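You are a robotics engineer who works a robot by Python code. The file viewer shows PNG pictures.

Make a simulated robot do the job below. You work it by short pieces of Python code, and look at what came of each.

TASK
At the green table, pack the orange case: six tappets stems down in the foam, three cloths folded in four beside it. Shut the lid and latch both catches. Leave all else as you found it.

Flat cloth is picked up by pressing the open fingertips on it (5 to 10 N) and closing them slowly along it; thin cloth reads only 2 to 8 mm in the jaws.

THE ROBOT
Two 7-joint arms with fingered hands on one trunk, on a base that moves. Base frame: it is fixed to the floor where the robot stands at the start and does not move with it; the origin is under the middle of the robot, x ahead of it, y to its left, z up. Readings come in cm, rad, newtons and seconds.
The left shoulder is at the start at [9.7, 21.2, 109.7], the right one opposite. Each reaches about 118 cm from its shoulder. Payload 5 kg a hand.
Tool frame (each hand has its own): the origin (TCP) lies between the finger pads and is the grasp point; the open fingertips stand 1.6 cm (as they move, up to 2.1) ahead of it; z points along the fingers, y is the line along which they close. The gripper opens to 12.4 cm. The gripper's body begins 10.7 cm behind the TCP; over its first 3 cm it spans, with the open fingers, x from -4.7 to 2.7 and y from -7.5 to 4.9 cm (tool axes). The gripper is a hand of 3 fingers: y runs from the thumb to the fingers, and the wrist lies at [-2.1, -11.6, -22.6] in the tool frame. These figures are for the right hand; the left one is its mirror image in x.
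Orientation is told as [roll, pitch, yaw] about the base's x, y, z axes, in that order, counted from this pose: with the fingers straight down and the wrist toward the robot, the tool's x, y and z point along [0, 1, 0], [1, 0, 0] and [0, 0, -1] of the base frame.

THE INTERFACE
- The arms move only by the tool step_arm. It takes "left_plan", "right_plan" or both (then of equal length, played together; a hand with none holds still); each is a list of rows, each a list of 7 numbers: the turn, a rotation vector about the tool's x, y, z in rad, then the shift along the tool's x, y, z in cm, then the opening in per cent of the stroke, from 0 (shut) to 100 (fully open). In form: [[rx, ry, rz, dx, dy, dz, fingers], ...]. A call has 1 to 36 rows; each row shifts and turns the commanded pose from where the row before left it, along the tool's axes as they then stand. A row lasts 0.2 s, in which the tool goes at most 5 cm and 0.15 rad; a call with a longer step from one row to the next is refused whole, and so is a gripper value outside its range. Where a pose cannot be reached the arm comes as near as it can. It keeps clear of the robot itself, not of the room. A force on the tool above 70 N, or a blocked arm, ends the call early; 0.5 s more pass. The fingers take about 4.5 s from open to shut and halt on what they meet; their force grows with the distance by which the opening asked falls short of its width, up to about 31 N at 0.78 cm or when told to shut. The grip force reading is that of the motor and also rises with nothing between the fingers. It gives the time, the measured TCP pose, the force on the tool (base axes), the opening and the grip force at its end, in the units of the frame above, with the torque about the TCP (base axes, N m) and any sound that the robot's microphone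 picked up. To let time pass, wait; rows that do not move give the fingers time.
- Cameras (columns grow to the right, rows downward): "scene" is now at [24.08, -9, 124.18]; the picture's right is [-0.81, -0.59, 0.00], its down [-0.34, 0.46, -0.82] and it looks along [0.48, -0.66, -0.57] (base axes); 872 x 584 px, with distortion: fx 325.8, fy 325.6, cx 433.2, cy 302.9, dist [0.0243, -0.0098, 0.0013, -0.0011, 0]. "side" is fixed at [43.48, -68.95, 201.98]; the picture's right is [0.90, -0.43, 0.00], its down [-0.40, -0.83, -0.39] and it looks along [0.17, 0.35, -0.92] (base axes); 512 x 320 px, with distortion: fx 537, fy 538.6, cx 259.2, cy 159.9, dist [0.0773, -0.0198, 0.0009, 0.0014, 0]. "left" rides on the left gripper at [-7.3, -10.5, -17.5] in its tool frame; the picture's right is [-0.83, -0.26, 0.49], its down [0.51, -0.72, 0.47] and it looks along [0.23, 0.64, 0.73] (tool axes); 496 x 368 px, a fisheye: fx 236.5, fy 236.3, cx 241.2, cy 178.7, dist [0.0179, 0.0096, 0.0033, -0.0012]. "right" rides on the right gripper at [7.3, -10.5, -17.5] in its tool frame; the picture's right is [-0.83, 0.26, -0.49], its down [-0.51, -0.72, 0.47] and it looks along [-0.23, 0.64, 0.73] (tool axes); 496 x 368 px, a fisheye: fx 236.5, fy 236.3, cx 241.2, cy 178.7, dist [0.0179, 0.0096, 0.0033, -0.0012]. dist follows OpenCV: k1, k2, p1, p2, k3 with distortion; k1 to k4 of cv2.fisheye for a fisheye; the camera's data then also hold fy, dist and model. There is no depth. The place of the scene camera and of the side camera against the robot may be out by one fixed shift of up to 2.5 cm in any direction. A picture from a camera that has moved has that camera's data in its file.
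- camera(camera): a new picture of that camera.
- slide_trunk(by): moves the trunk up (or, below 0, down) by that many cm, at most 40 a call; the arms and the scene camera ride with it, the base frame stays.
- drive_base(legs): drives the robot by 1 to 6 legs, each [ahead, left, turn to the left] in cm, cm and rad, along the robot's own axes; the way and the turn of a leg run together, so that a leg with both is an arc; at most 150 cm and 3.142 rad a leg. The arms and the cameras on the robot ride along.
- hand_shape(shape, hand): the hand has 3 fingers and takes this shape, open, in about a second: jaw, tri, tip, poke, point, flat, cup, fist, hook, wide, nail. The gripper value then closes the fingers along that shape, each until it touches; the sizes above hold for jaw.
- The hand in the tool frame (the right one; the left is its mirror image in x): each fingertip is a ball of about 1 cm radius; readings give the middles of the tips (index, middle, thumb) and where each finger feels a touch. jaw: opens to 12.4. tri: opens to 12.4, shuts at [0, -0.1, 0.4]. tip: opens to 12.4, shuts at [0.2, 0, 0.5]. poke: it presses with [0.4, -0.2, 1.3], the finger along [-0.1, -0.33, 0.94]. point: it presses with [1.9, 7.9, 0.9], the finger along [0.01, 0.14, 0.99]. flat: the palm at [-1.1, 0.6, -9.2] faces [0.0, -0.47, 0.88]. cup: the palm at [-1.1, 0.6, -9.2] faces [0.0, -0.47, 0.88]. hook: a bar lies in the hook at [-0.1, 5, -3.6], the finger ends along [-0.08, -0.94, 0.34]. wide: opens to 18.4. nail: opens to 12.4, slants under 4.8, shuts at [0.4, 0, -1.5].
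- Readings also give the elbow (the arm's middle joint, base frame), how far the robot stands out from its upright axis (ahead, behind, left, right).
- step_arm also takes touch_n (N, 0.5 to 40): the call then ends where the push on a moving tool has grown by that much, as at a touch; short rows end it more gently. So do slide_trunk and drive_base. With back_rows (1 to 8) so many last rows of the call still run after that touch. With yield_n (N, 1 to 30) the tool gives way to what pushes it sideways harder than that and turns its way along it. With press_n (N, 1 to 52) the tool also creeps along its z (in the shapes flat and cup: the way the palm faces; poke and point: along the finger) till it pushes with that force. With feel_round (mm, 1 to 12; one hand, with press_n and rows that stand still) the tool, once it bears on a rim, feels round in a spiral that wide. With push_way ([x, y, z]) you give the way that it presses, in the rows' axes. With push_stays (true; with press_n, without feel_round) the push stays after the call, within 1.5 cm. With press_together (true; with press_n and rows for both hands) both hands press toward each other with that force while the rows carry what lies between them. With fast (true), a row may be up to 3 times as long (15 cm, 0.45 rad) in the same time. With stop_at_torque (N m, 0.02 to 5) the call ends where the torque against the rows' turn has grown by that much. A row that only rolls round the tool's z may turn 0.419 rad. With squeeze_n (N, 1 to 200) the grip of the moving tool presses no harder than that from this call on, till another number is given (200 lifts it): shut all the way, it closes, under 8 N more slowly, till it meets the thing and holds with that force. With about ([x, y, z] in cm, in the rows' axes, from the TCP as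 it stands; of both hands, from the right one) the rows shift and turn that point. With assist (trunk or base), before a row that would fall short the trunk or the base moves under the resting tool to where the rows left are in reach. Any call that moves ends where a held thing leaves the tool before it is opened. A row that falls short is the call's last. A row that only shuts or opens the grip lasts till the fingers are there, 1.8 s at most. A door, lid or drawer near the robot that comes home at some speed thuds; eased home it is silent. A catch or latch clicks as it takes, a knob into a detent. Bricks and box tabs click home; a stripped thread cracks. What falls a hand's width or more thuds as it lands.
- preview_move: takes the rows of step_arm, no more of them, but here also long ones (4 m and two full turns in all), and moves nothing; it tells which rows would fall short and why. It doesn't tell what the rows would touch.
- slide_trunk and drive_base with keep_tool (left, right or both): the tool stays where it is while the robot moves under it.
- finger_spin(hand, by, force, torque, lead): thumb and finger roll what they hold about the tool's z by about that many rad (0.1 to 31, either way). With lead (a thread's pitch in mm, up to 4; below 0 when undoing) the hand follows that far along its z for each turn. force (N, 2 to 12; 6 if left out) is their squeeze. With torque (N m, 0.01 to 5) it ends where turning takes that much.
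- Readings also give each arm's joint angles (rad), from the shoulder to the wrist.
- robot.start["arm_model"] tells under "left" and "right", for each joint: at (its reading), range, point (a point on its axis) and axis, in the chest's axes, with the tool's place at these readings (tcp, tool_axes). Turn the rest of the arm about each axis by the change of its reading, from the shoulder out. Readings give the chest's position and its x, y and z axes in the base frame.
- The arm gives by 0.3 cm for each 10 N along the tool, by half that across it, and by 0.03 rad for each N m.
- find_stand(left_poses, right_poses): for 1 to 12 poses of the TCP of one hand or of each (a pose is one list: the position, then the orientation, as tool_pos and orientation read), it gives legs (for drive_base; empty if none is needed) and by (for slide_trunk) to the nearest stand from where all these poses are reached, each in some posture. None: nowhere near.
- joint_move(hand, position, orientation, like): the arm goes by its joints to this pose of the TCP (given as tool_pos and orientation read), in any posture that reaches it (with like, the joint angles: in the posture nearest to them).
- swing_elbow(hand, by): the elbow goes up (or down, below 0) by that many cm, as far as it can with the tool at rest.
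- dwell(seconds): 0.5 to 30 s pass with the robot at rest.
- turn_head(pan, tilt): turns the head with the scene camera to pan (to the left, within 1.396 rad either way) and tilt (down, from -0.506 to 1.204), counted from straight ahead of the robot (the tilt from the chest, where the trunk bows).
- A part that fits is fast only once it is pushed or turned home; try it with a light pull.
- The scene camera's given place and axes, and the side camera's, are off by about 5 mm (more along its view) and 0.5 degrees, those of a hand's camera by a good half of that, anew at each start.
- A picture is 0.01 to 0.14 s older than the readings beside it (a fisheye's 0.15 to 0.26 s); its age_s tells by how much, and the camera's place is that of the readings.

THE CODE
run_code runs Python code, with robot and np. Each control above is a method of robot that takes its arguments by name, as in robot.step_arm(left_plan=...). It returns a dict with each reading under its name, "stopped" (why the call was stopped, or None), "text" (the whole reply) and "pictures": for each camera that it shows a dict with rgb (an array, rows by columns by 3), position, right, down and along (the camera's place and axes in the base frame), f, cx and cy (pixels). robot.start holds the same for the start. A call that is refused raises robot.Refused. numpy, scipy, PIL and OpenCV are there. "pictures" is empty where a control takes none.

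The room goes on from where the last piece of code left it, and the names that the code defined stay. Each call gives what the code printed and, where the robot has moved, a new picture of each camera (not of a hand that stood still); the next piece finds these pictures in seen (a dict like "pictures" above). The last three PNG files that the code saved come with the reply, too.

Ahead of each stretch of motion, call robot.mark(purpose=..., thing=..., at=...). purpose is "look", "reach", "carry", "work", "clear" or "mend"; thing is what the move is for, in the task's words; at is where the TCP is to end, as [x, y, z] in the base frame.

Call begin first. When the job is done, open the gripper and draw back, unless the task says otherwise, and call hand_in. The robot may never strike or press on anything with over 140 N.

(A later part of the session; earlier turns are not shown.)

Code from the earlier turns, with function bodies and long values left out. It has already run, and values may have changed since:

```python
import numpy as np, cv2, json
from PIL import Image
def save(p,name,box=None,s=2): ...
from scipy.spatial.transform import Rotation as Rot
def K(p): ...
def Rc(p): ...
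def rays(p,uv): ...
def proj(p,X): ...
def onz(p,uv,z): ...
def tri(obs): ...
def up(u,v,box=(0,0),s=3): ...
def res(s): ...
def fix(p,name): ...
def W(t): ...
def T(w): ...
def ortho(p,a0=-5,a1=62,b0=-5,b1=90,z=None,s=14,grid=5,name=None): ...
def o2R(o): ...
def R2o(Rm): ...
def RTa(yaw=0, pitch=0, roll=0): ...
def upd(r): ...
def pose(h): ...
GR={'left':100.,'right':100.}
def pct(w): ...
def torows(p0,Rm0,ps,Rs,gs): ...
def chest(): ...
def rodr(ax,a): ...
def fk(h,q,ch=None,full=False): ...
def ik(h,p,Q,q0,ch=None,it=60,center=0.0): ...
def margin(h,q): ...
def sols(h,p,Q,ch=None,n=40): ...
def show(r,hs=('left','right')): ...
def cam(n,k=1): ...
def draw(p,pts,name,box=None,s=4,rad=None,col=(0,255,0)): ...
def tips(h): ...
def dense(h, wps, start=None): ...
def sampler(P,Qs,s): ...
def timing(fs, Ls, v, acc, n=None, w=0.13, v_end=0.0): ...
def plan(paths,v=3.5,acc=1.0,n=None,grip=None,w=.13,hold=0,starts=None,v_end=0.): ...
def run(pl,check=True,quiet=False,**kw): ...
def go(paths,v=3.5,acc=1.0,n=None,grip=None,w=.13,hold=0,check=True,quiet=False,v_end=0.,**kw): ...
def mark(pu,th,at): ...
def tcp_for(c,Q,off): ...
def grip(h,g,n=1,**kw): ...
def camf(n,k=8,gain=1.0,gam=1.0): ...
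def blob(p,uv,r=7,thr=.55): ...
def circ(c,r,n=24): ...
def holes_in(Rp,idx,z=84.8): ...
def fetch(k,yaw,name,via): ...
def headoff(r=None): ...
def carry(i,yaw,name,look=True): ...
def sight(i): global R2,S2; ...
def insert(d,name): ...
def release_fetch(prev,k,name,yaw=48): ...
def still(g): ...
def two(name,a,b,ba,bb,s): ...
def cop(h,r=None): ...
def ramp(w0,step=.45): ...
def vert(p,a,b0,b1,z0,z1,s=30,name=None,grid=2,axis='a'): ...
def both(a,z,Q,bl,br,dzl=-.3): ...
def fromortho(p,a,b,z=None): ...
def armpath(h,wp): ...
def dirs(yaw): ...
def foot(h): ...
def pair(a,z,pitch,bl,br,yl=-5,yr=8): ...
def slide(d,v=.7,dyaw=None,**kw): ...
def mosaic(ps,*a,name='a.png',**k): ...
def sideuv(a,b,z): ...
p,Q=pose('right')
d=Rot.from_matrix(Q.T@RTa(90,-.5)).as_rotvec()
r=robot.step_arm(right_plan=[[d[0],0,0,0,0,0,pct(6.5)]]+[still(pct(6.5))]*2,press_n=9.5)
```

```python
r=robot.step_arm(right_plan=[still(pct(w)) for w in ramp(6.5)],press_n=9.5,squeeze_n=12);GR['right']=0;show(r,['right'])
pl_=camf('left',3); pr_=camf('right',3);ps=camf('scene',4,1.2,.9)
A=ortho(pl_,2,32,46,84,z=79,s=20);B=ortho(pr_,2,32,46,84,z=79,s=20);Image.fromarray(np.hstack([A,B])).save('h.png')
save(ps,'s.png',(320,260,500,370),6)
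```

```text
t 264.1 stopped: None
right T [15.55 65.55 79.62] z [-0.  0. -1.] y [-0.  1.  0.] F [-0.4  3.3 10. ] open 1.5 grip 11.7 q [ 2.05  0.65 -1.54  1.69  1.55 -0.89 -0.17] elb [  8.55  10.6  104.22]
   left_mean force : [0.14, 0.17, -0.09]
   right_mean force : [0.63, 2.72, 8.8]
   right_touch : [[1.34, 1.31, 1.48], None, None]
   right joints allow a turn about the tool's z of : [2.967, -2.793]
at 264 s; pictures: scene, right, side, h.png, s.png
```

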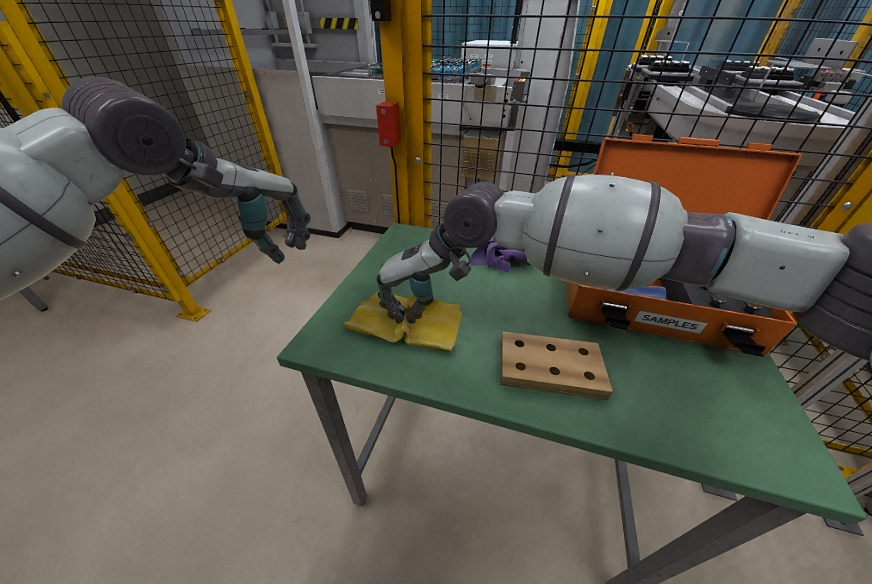

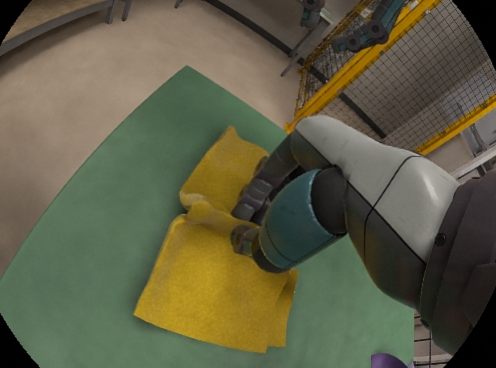

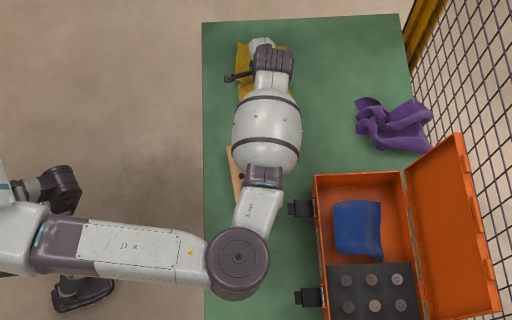

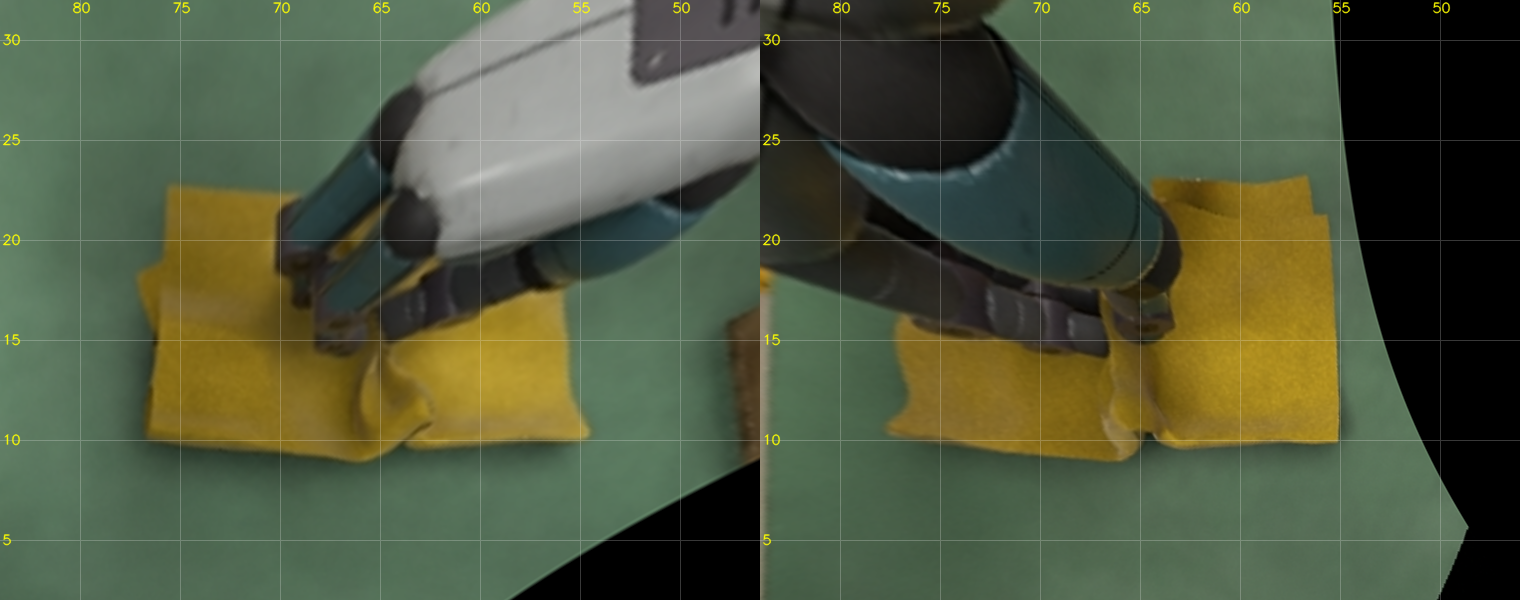

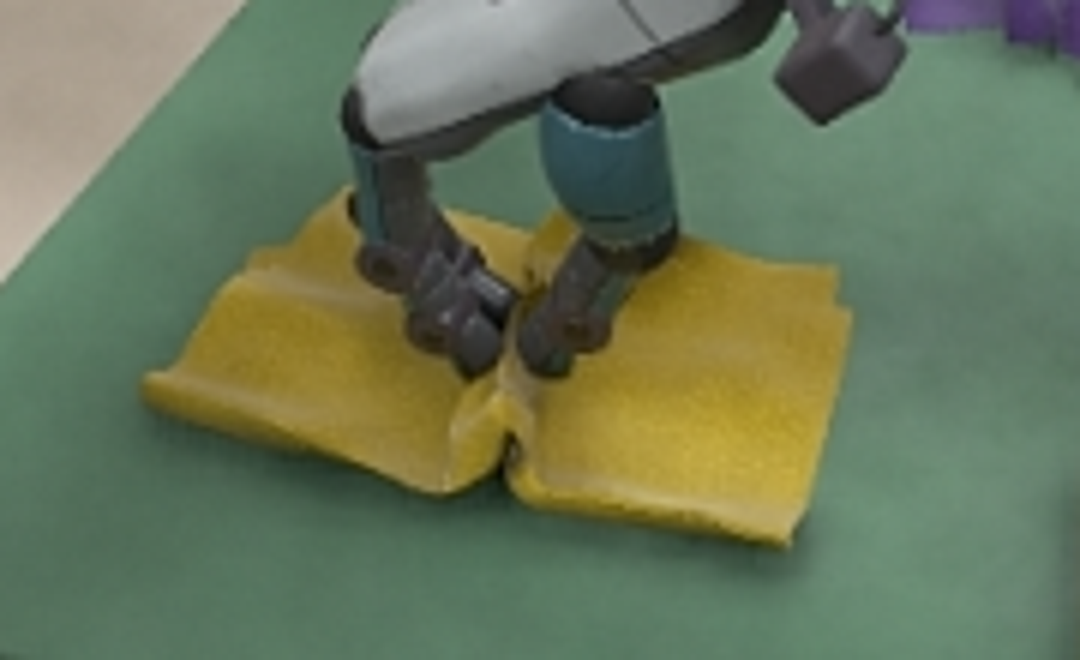

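```python
mark('work','yellow cloth: second fold',[15.6,65.5,86])
r=go({'right':[([15.6,65.5,86],None)]},v=1.4,acc=.5,squeeze_n=12,v_end=0.3)
pl_=camf('left',3);ps=camf('scene',4,1.2,.9)
save(pl_,'h.png',(290,60,496,260),4)
save(ps,'s.png',(320,240,500,370),6)
```

```text
rows 7
t 266.1 stopped: None
right T [15.66 65.39 85.38] z [ 0. -0. -1.] y [-0.  1. -0.] F [-0.34  0.29 -0.5 ] open 0.87 grip 11.8 q [ 2.12  0.65 -1.5   1.71  1.6  -0.96 -0.15] elb [  8.79  10.58 106.89]
   right joints allow a turn about the tool's z of : [3.316, -2.793]
at 266 s; pictures: scene, right, side, h.png, s.png
```

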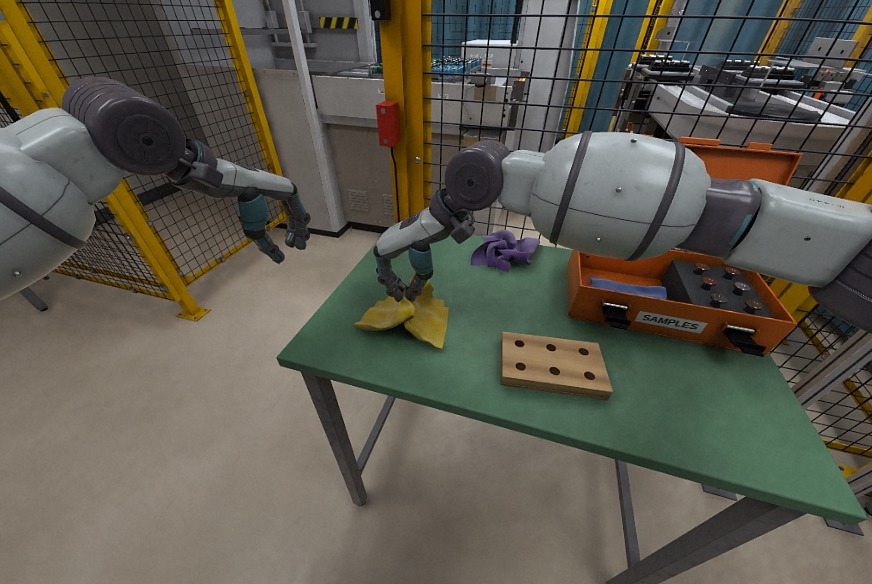

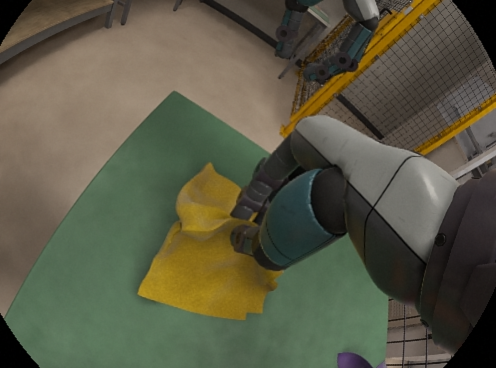

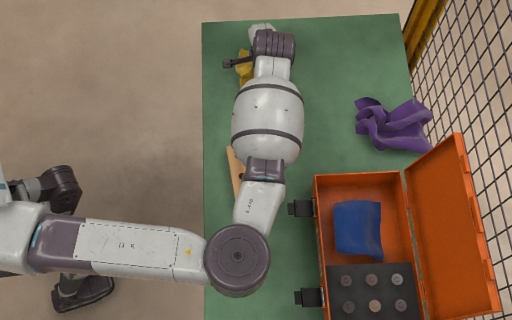

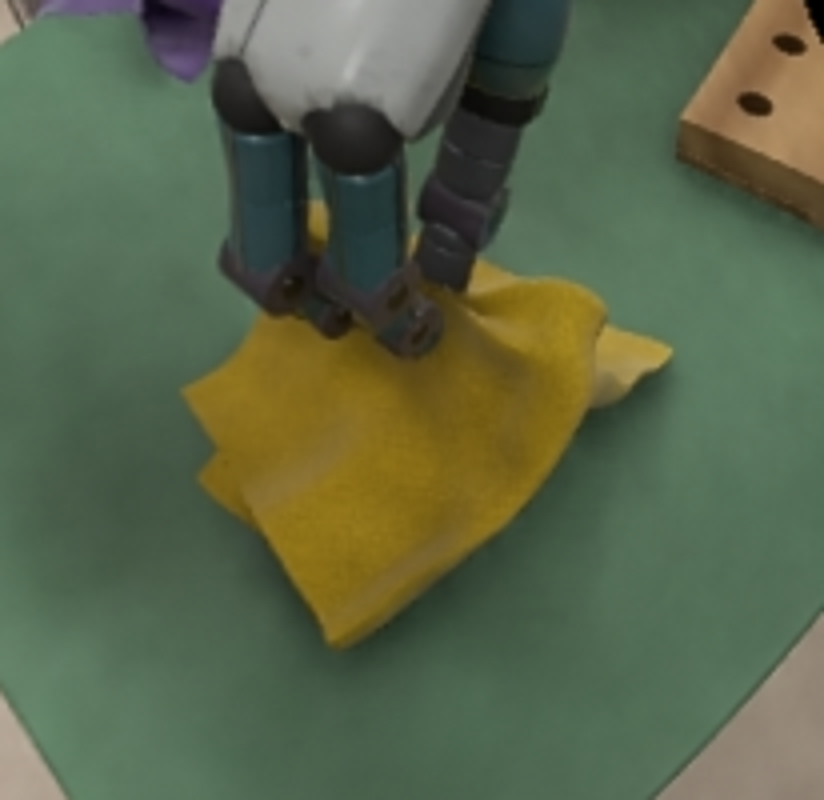

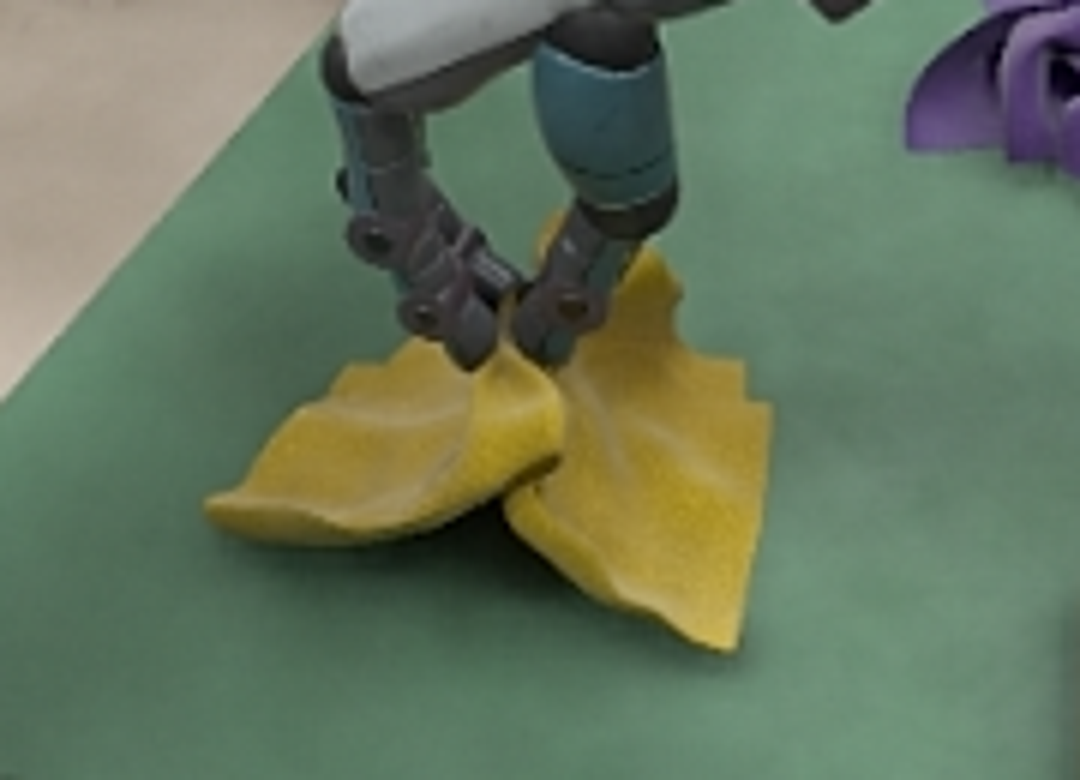

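```python
mark('carry','yellow cloth',[21,57,100])
r=go({'right':[([16,65,94],None),([21,57,100],RTa(90.5,4))]},v=2.4,acc=.7,squeeze_n=12,v_end=0.5)
pl_=camf('left',3);ps=camf('scene',4,1.2,.9)
save(pl_,'h.png',(290,0,496,200),4)
save(ps,'s.png',(380,170,560,330),6)
```

```text
rows 12
t 268.9 stopped: None
right T [21.07 57.04 99.94] z [-0.01  0.06 -1.  ] y [-0.    1.    0.06] F [-0.77  0.55 -0.2 ] open 0.55 grip 11.7 q [ 2.21  0.79 -1.35  1.65  1.83 -1.13 -0.33] elb [  7.24   4.21 111.4 ]
   right joints allow a turn about the tool's z of : [3.665, -2.618]
at 269 s; pictures: scene, right, side, h.png, s.png
```

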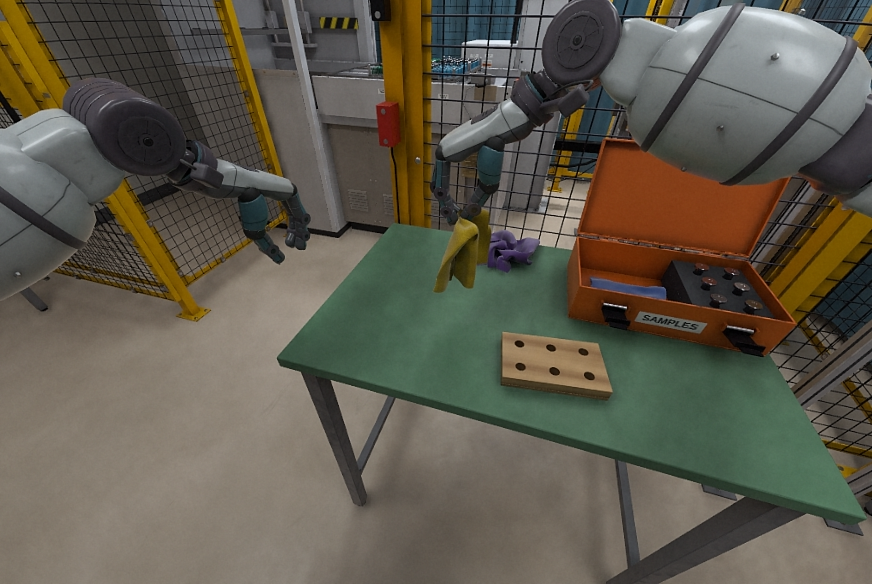

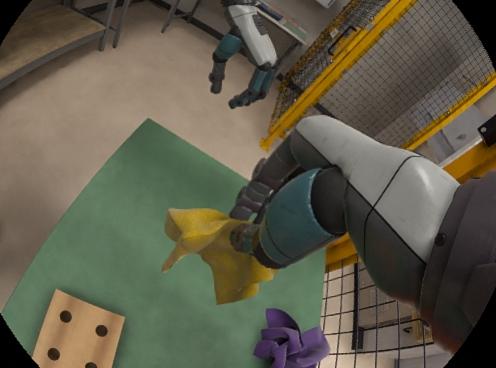

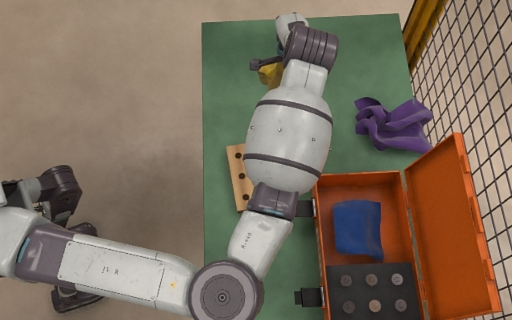

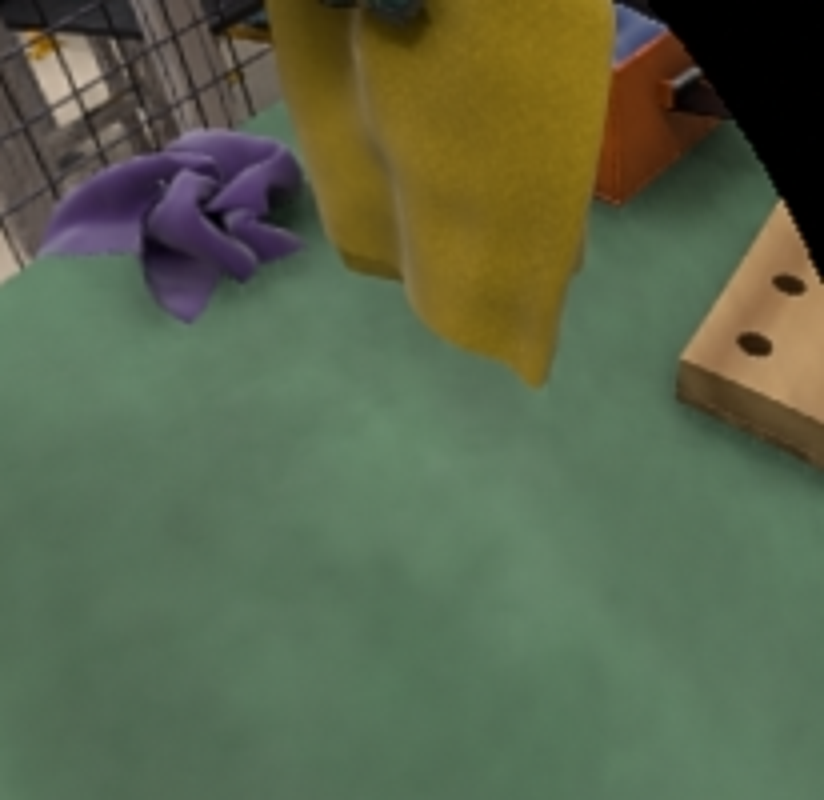

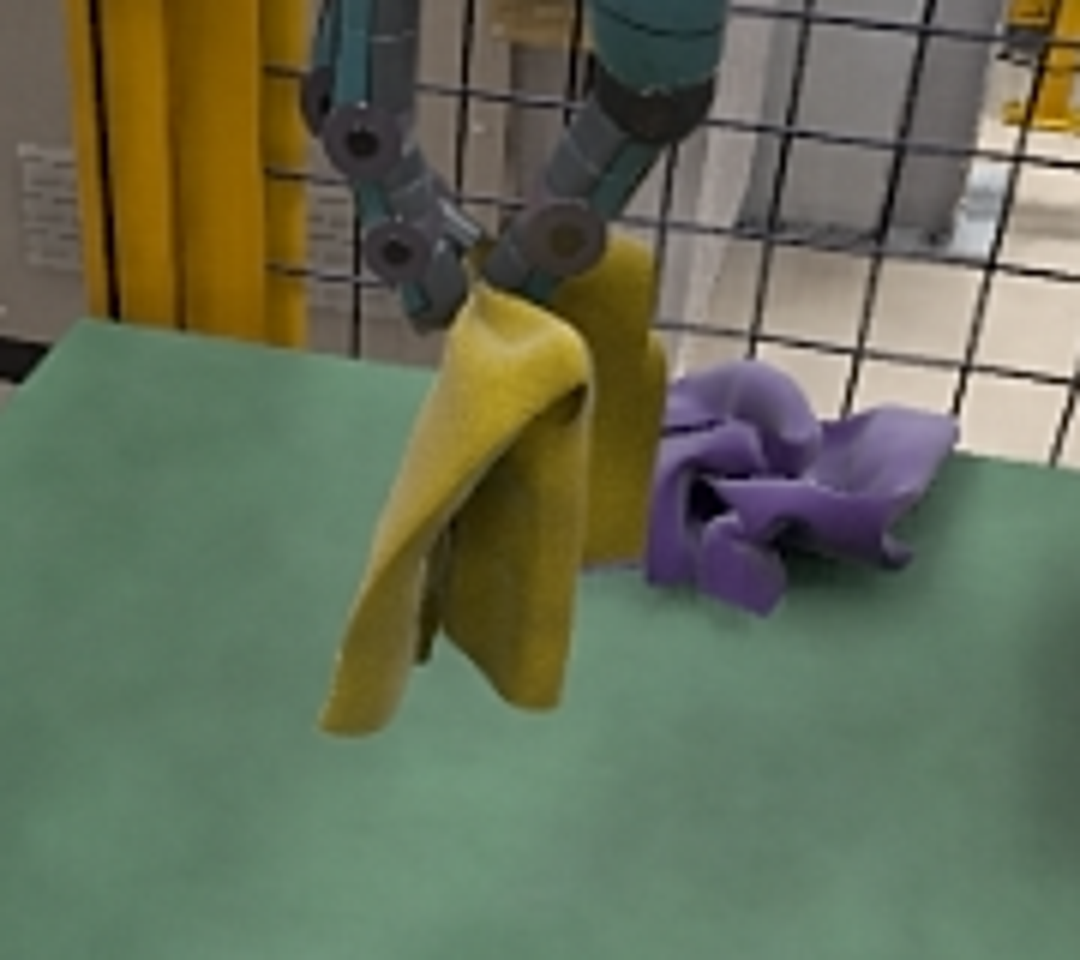

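```python
pr_=camf('right',6,1.2,.85);save(pr_,'r.png',(130,170,320,330),5)
pd=camf('side',6,1.2,.85);save(pd,'d.png',(235,20,335,110),8)
pl_=camf('left',6,1.2,.85);save(pl_,'l.png',(300,0,496,130),5)
ps=camf('scene',6,1.2,.9)
print(T(pr_['position']),T(pl_['position']))
```

```text
[ 13.9   45.57 116.85] [  0.44  81.39 109.72]
at 269 s; pictures: r.png, d.png, l.png
```

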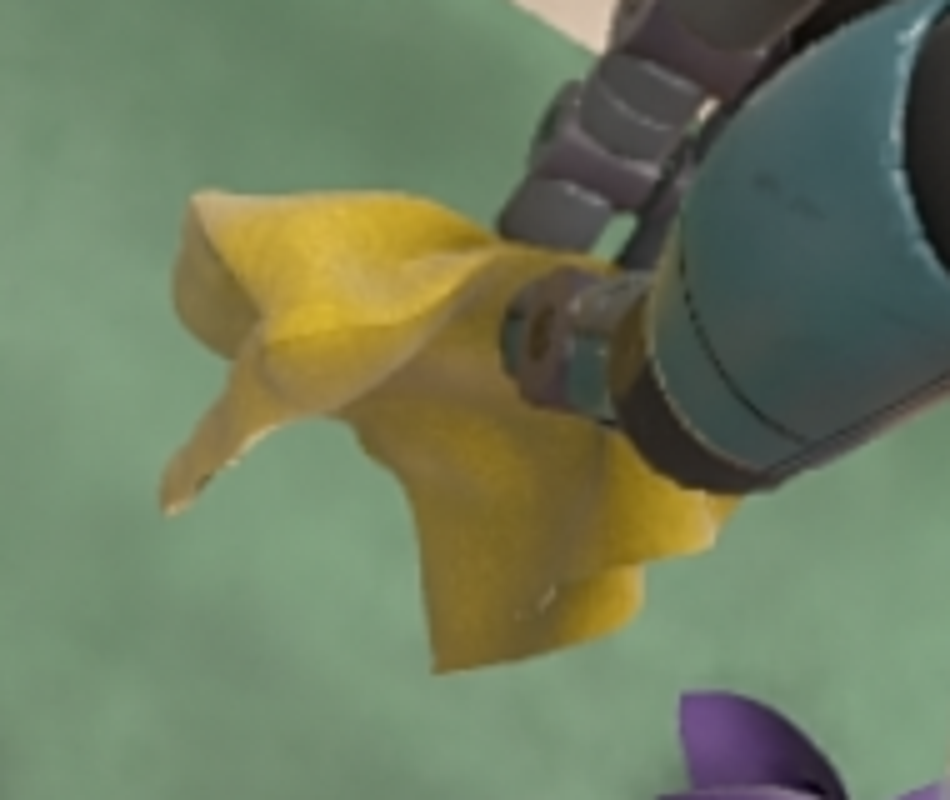

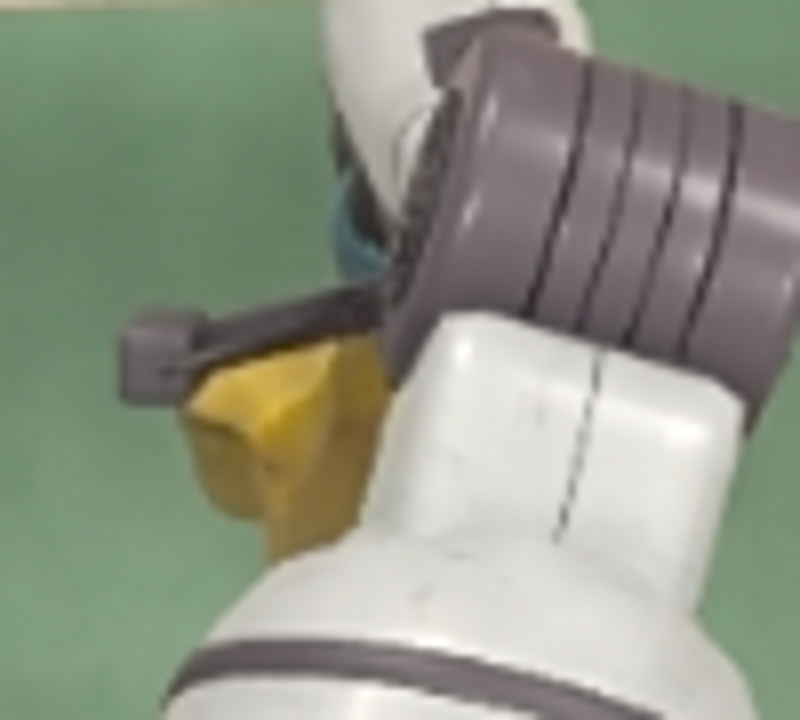

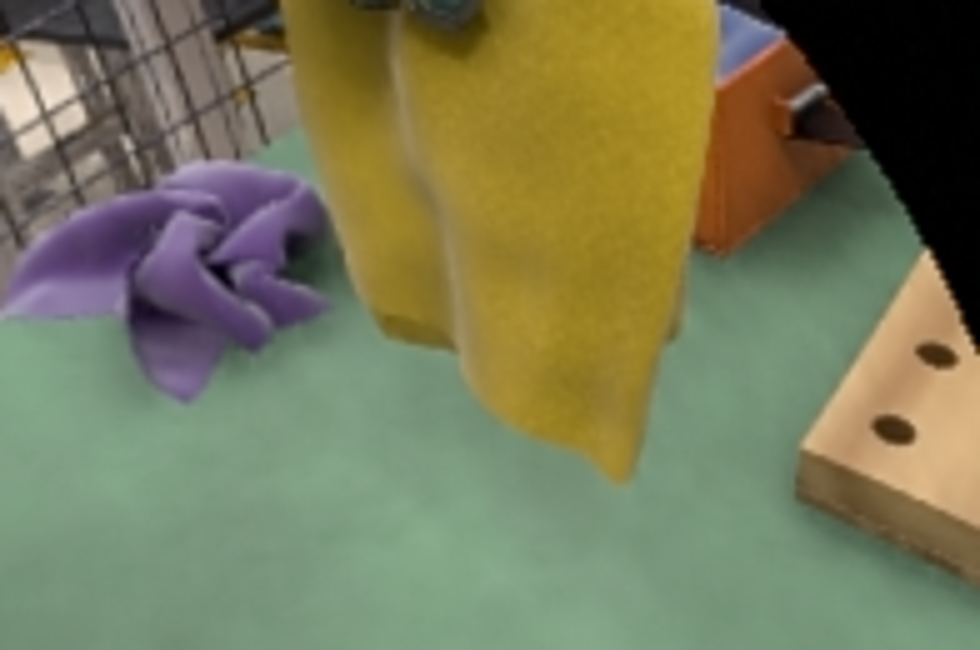

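```python
R_=lambda u,v:(pr_,up(u,v,(130,170),5));S_=lambda u,v:(ps,up(u,v,(380,170),6));L_=lambda u,v:(pl_,up(u,v,(300,0),5))
for n,o in dict(P1=[R_(172,512),S_(548,708)],P2=[R_(435,670),S_(642,565)],P3=[L_(625,482),S_(325,728)],P3b=[L_(625,482),R_(197,195)],P4=[R_(265,330),S_(585,385)],P5=[R_(712,545),S_(645,250)],P6=[R_(640,600),S_(665,345)],P7=[L_(465,385),S_(425,660)]).items():
    X,e=tri(o);print(n,T(X),e)
```

```text
P1 [17.71 53.78 88.24] [array([ 0.9, -1.5]), array([1.1, 0.5])]
P2 [25.11 52.45 88.97] [array([ 0.2, -0.5]), array([0.3, 0.1])]
P3 [15.02 60.12 88.12] [array([-0.1, -0.3]), array([-0.1,  0.2])]
P3b [14.52 61.18 89.13] [array([-1.6, -0.7]), array([-1.6, -0.1])]
P4 [16.33 53.65 99.76] [array([-0.3,  0.5]), array([-0.3, -0.2])]
P5 [25.33 53.68 99.5 ] [array([-0.7,  1.1]), array([-0.5, -0.4])]
P6 [25.76 53.04 96.53] [array([-1.8,  3. ]), array([-1.6, -1.1])]
P7 [21.69 58.59 86.79] [array([1.2, 2.5]), array([ 0.8, -2. ])]
at 269 s; pictures: none, as the robot has not moved
```

```python
Rp=[([31,46,99],RTa(92,16)),([36.7,37.5,95.5],RTa(94,30)),([36.7,31,92.5],RTa(94,38)),([36.7,26.5,90.3],RTa(94,40))]
armpath('right',Rp+[([36.7,19.3,85.8],RTa(94,33))])
mark('carry','yellow cloth',[36.7,26.5,90.3])
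r=go({'right':Rp},v=2.4,acc=.6,squeeze_n=12,v_end=.4)
ps=camf('scene',4,1.2,.9);save(ps,'s.png',(520,190,720,340),5)
pr_=camf('right',4,1.2,.85);save(pr_,'r.png',(100,100,360,340),4)
pd=camf('side',4,1.2,.85);save(pd,'d.png',(295,130,435,300),5)
```

```text
[31 46 99] [ 2.07  0.94 -1.22  1.47  2.09 -1.11 -0.78] 0.0 elb [  4.28  -2.7  107.15] wrist [ 33.74  28.73 117.49]
[36.7 37.5 95.5] [ 1.89  0.99 -1.08  1.26  2.38 -1.17 -1.18] 0.0 elb [  2.28  -5.35 102.66] wrist [ 40.31  16.39 109.24]
[36.7 31.  92.5] [ 1.74  1.06 -0.99  1.21  2.56 -1.21 -1.37] 0.0 elb [ -0.45  -8.65 100.16] wrist [ 40.42   8.19 103.14]
[36.7 26.5 90.3] [ 1.68  1.09 -0.96  1.16  2.62 -1.27 -1.46] 0.0 elb [ -1.76 -10.09  99.42] wrist [ 40.45   3.33 100.13]
[36.7 19.3 85.8] [ 1.67  1.14 -1.    1.09  2.56 -1.36 -1.51] 0.0 elb [ -2.94 -11.71 100.01] wrist [40.36 -2.5  98.41]
rows 20
t 273.9 stopped: None
right T [36.88 26.64 90.32] z [-0.04  0.64 -0.77] y [-0.06  0.77  0.64] F [-0.34  0.29 -0.3 ] open 0.45 grip 12.2 q [ 1.61  1.05 -0.81  1.15  2.53 -1.31 -1.41] elb [-1.68 -9.28 97.31]
   right joints allow a turn about the tool's z of : [4.189, -1.571]
at 274 s; pictures: scene, right, side, s.png, r.png, d.png
```

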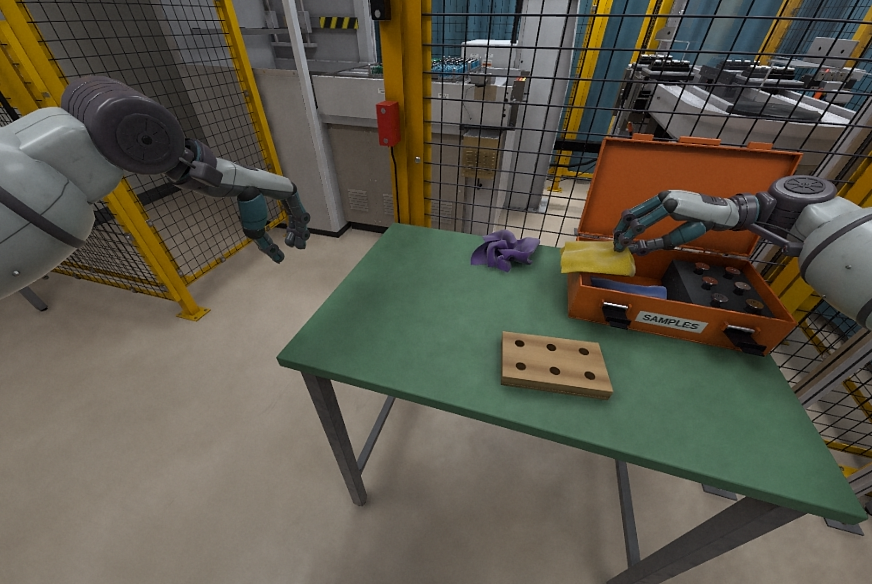

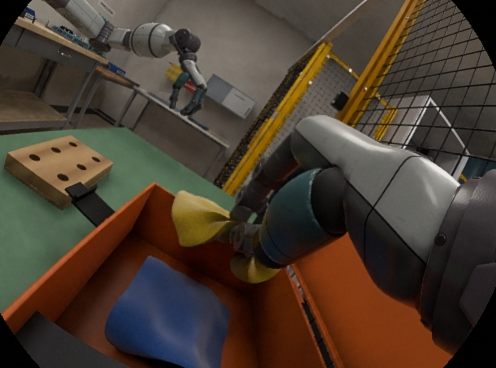

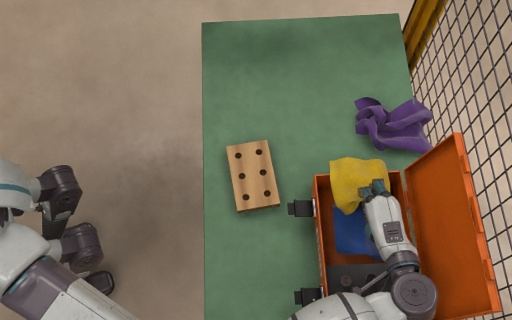

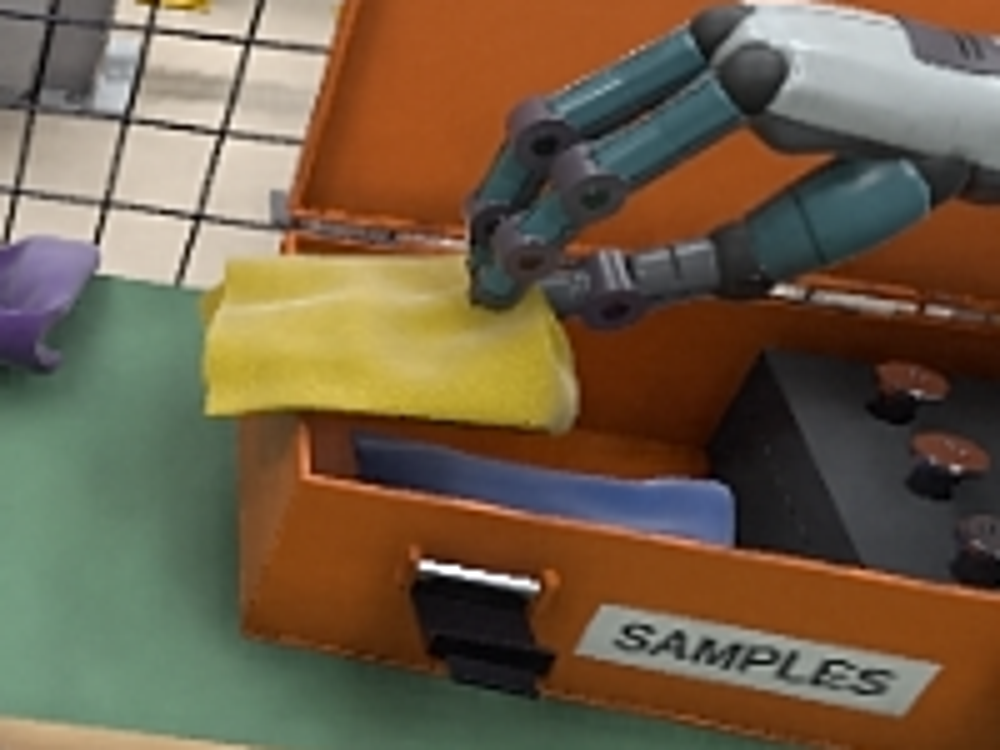

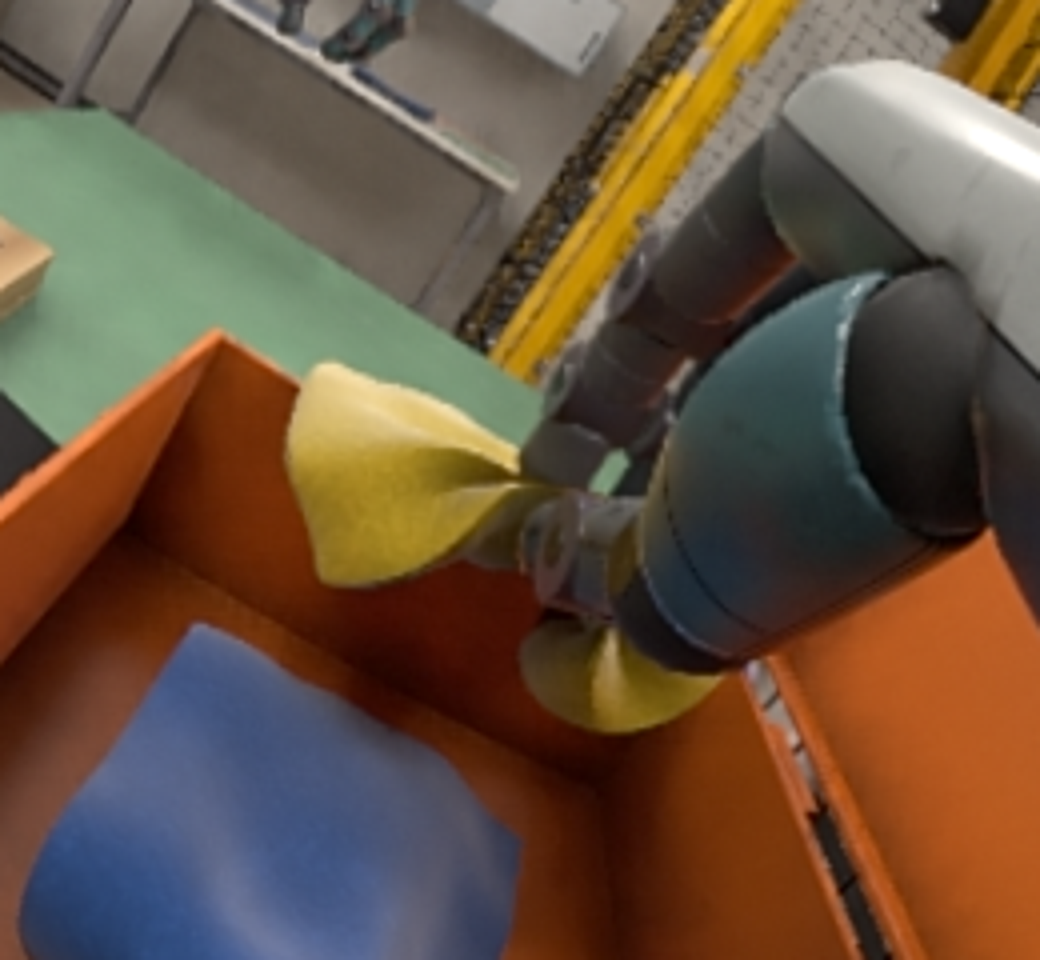

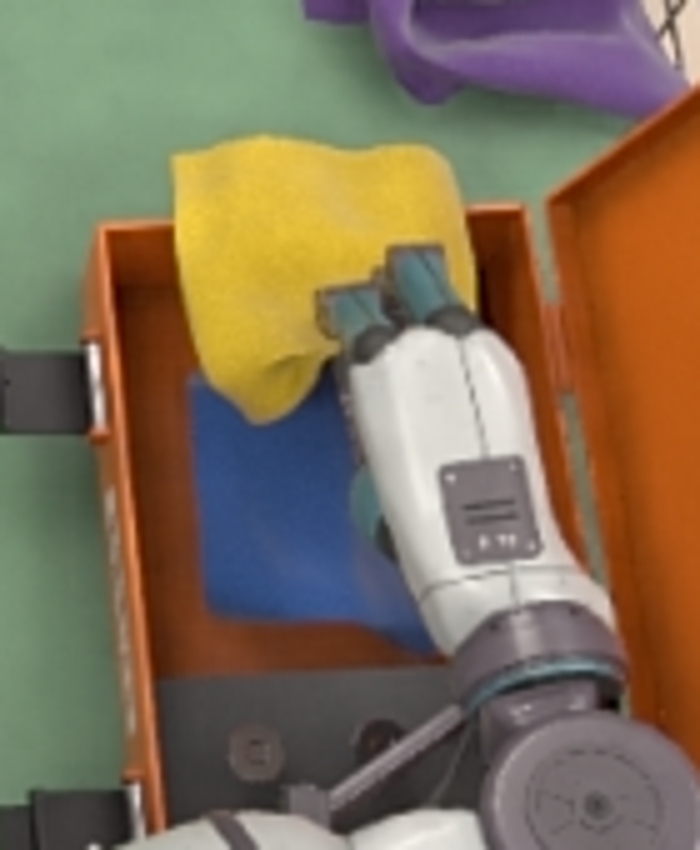

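```python
Rp=[([36.7,22.5,88.3],RTa(93,39)),([36.7,20.4,86.7],RTa(92,33)),([36.7,19.4,85.2],RTa(92,26))]
mark('carry','yellow cloth',[36.7,19.4,85.2])
r=go({'right':Rp},v=1.4,acc=.5,squeeze_n=12,touch_n=4)
ps=camf('scene',4,1.2,.9);save(ps,'s.png',(540,210,720,340),5)
pr_=camf('right',4,1.2,.85);save(pr_,'r.png',(100,100,360,340),4)
pd=camf('side',4,1.2,.85);save(pd,'d.png',(295,150,435,300),5)
```

```text
rows 10
t 278.2 stopped: None
right T [36.73 19.42 85.23] z [-0.02  0.44 -0.9 ] y [-0.03  0.9   0.44] F [-0.4  0.7  0.1] open 0.44 grip 11.7 q [ 1.61  1.13 -0.87  1.16  2.36 -1.33 -1.39] elb [ -3.29 -11.88  99.1 ]
   right joints allow a turn about the tool's z of : [4.189, -1.745]
at 278 s; pictures: scene, right, side, s.png, r.png, d.png
```

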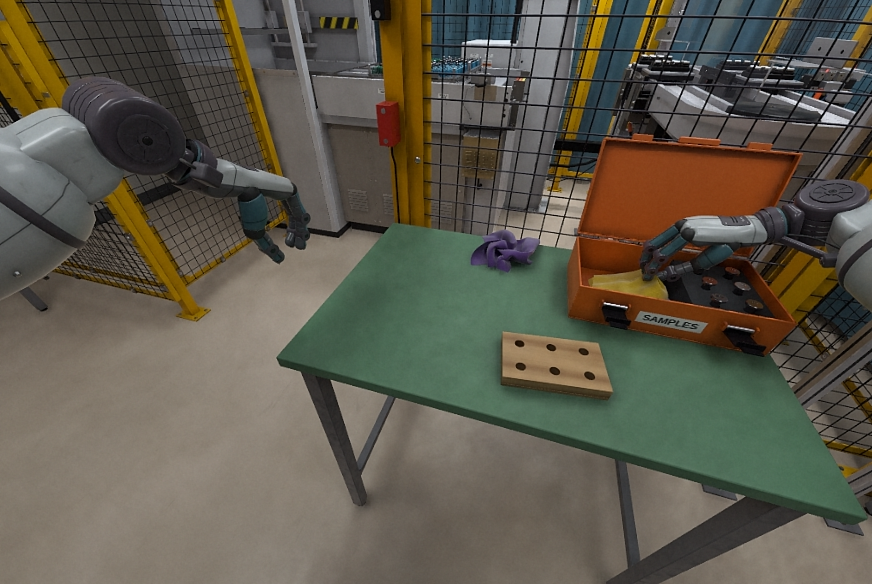

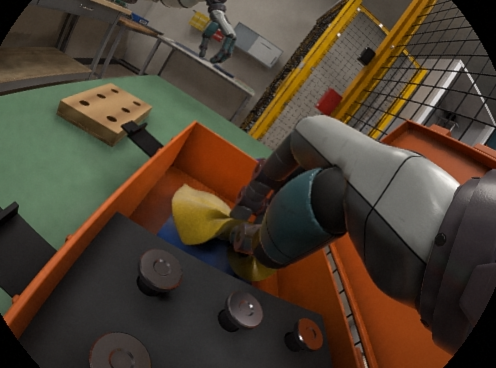

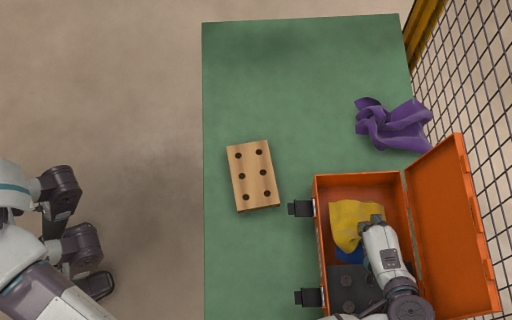

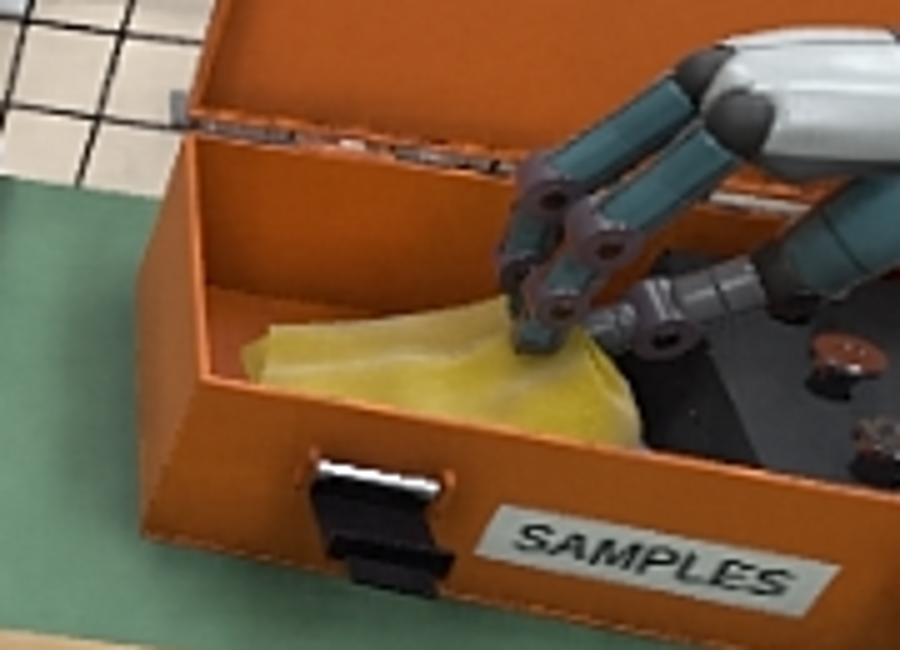

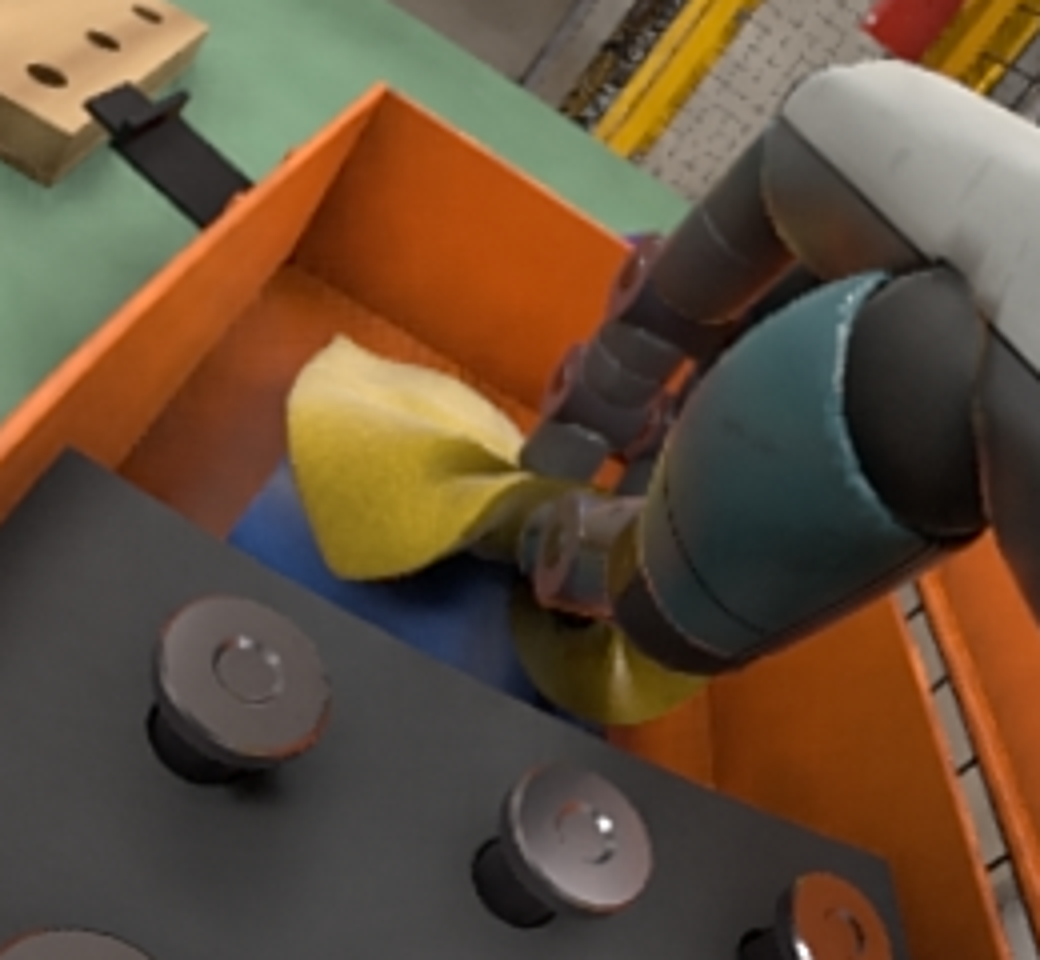

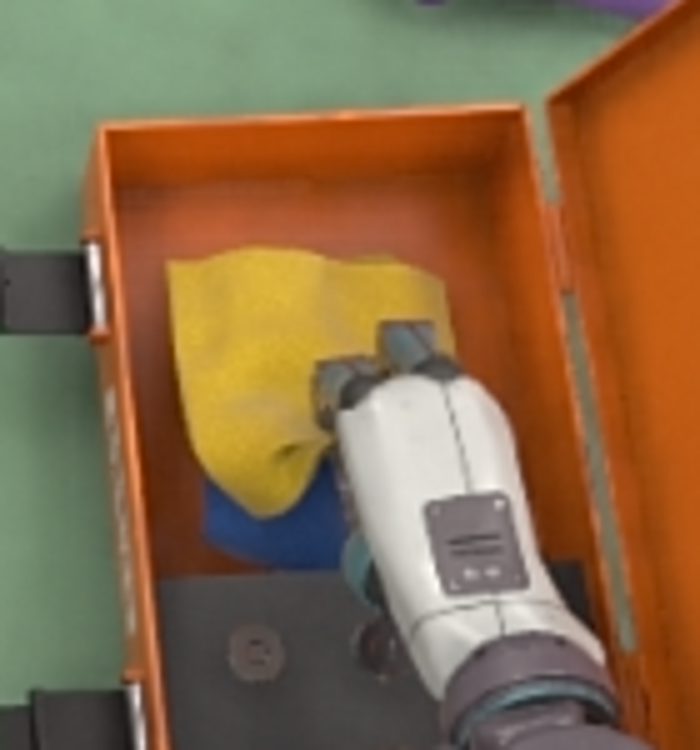

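```python
mark('clear','yellow cloth',[36,27,95])
r=go({'right':[([36.7,20.1,85.6],None)]},n=2,grip={'right':pct(2.4)},touch_n=5)
r=go({'right':[([36.7,20.3,89.5],RTa(92,22)),([36,25,95],RTa(91,10))]},v=2.6,acc=.8,v_end=.8)
ps=camf('scene',4,1.2,.9);save(ps,'s.png',(540,210,720,340),5)
pr_=camf('right',4,1.2,.85);save(pr_,'r.png',(100,130,360,368),4)
pd=camf('side',4,1.2,.85);save(pd,'d.png',(295,150,435,300),5)
```

```text
rows 2
t 279.2 stopped: None
right T [36.65 20.08 85.53] z [-0.02  0.44 -0.9 ] y [-0.03  0.9   0.44] F [-0.34  0.29 -0.1 ] open 2.41 grip 0.1 q [ 1.61  1.13 -0.87  1.17  2.36 -1.33 -1.37] elb [ -3.23 -11.75  99.09]
   right joints allow a turn about the tool's z of : [4.189, -1.745]
rows 7
t 281.0 stopped: None
right T [36.03 25.   95.16] z [ 0.    0.18 -0.98] y [-0.02  0.98  0.18] F [-0.26  0.11  0.1 ] open 2.44 grip 0.0 q [ 1.89  1.09 -0.98  1.31  2.04 -1.4  -1.01] elb [ -0.04  -9.24 104.19]
   right joints allow a turn about the tool's z of : [4.014, -1.92]
at 281 s; pictures: scene, right, side, s.png, r.png, d.png
```

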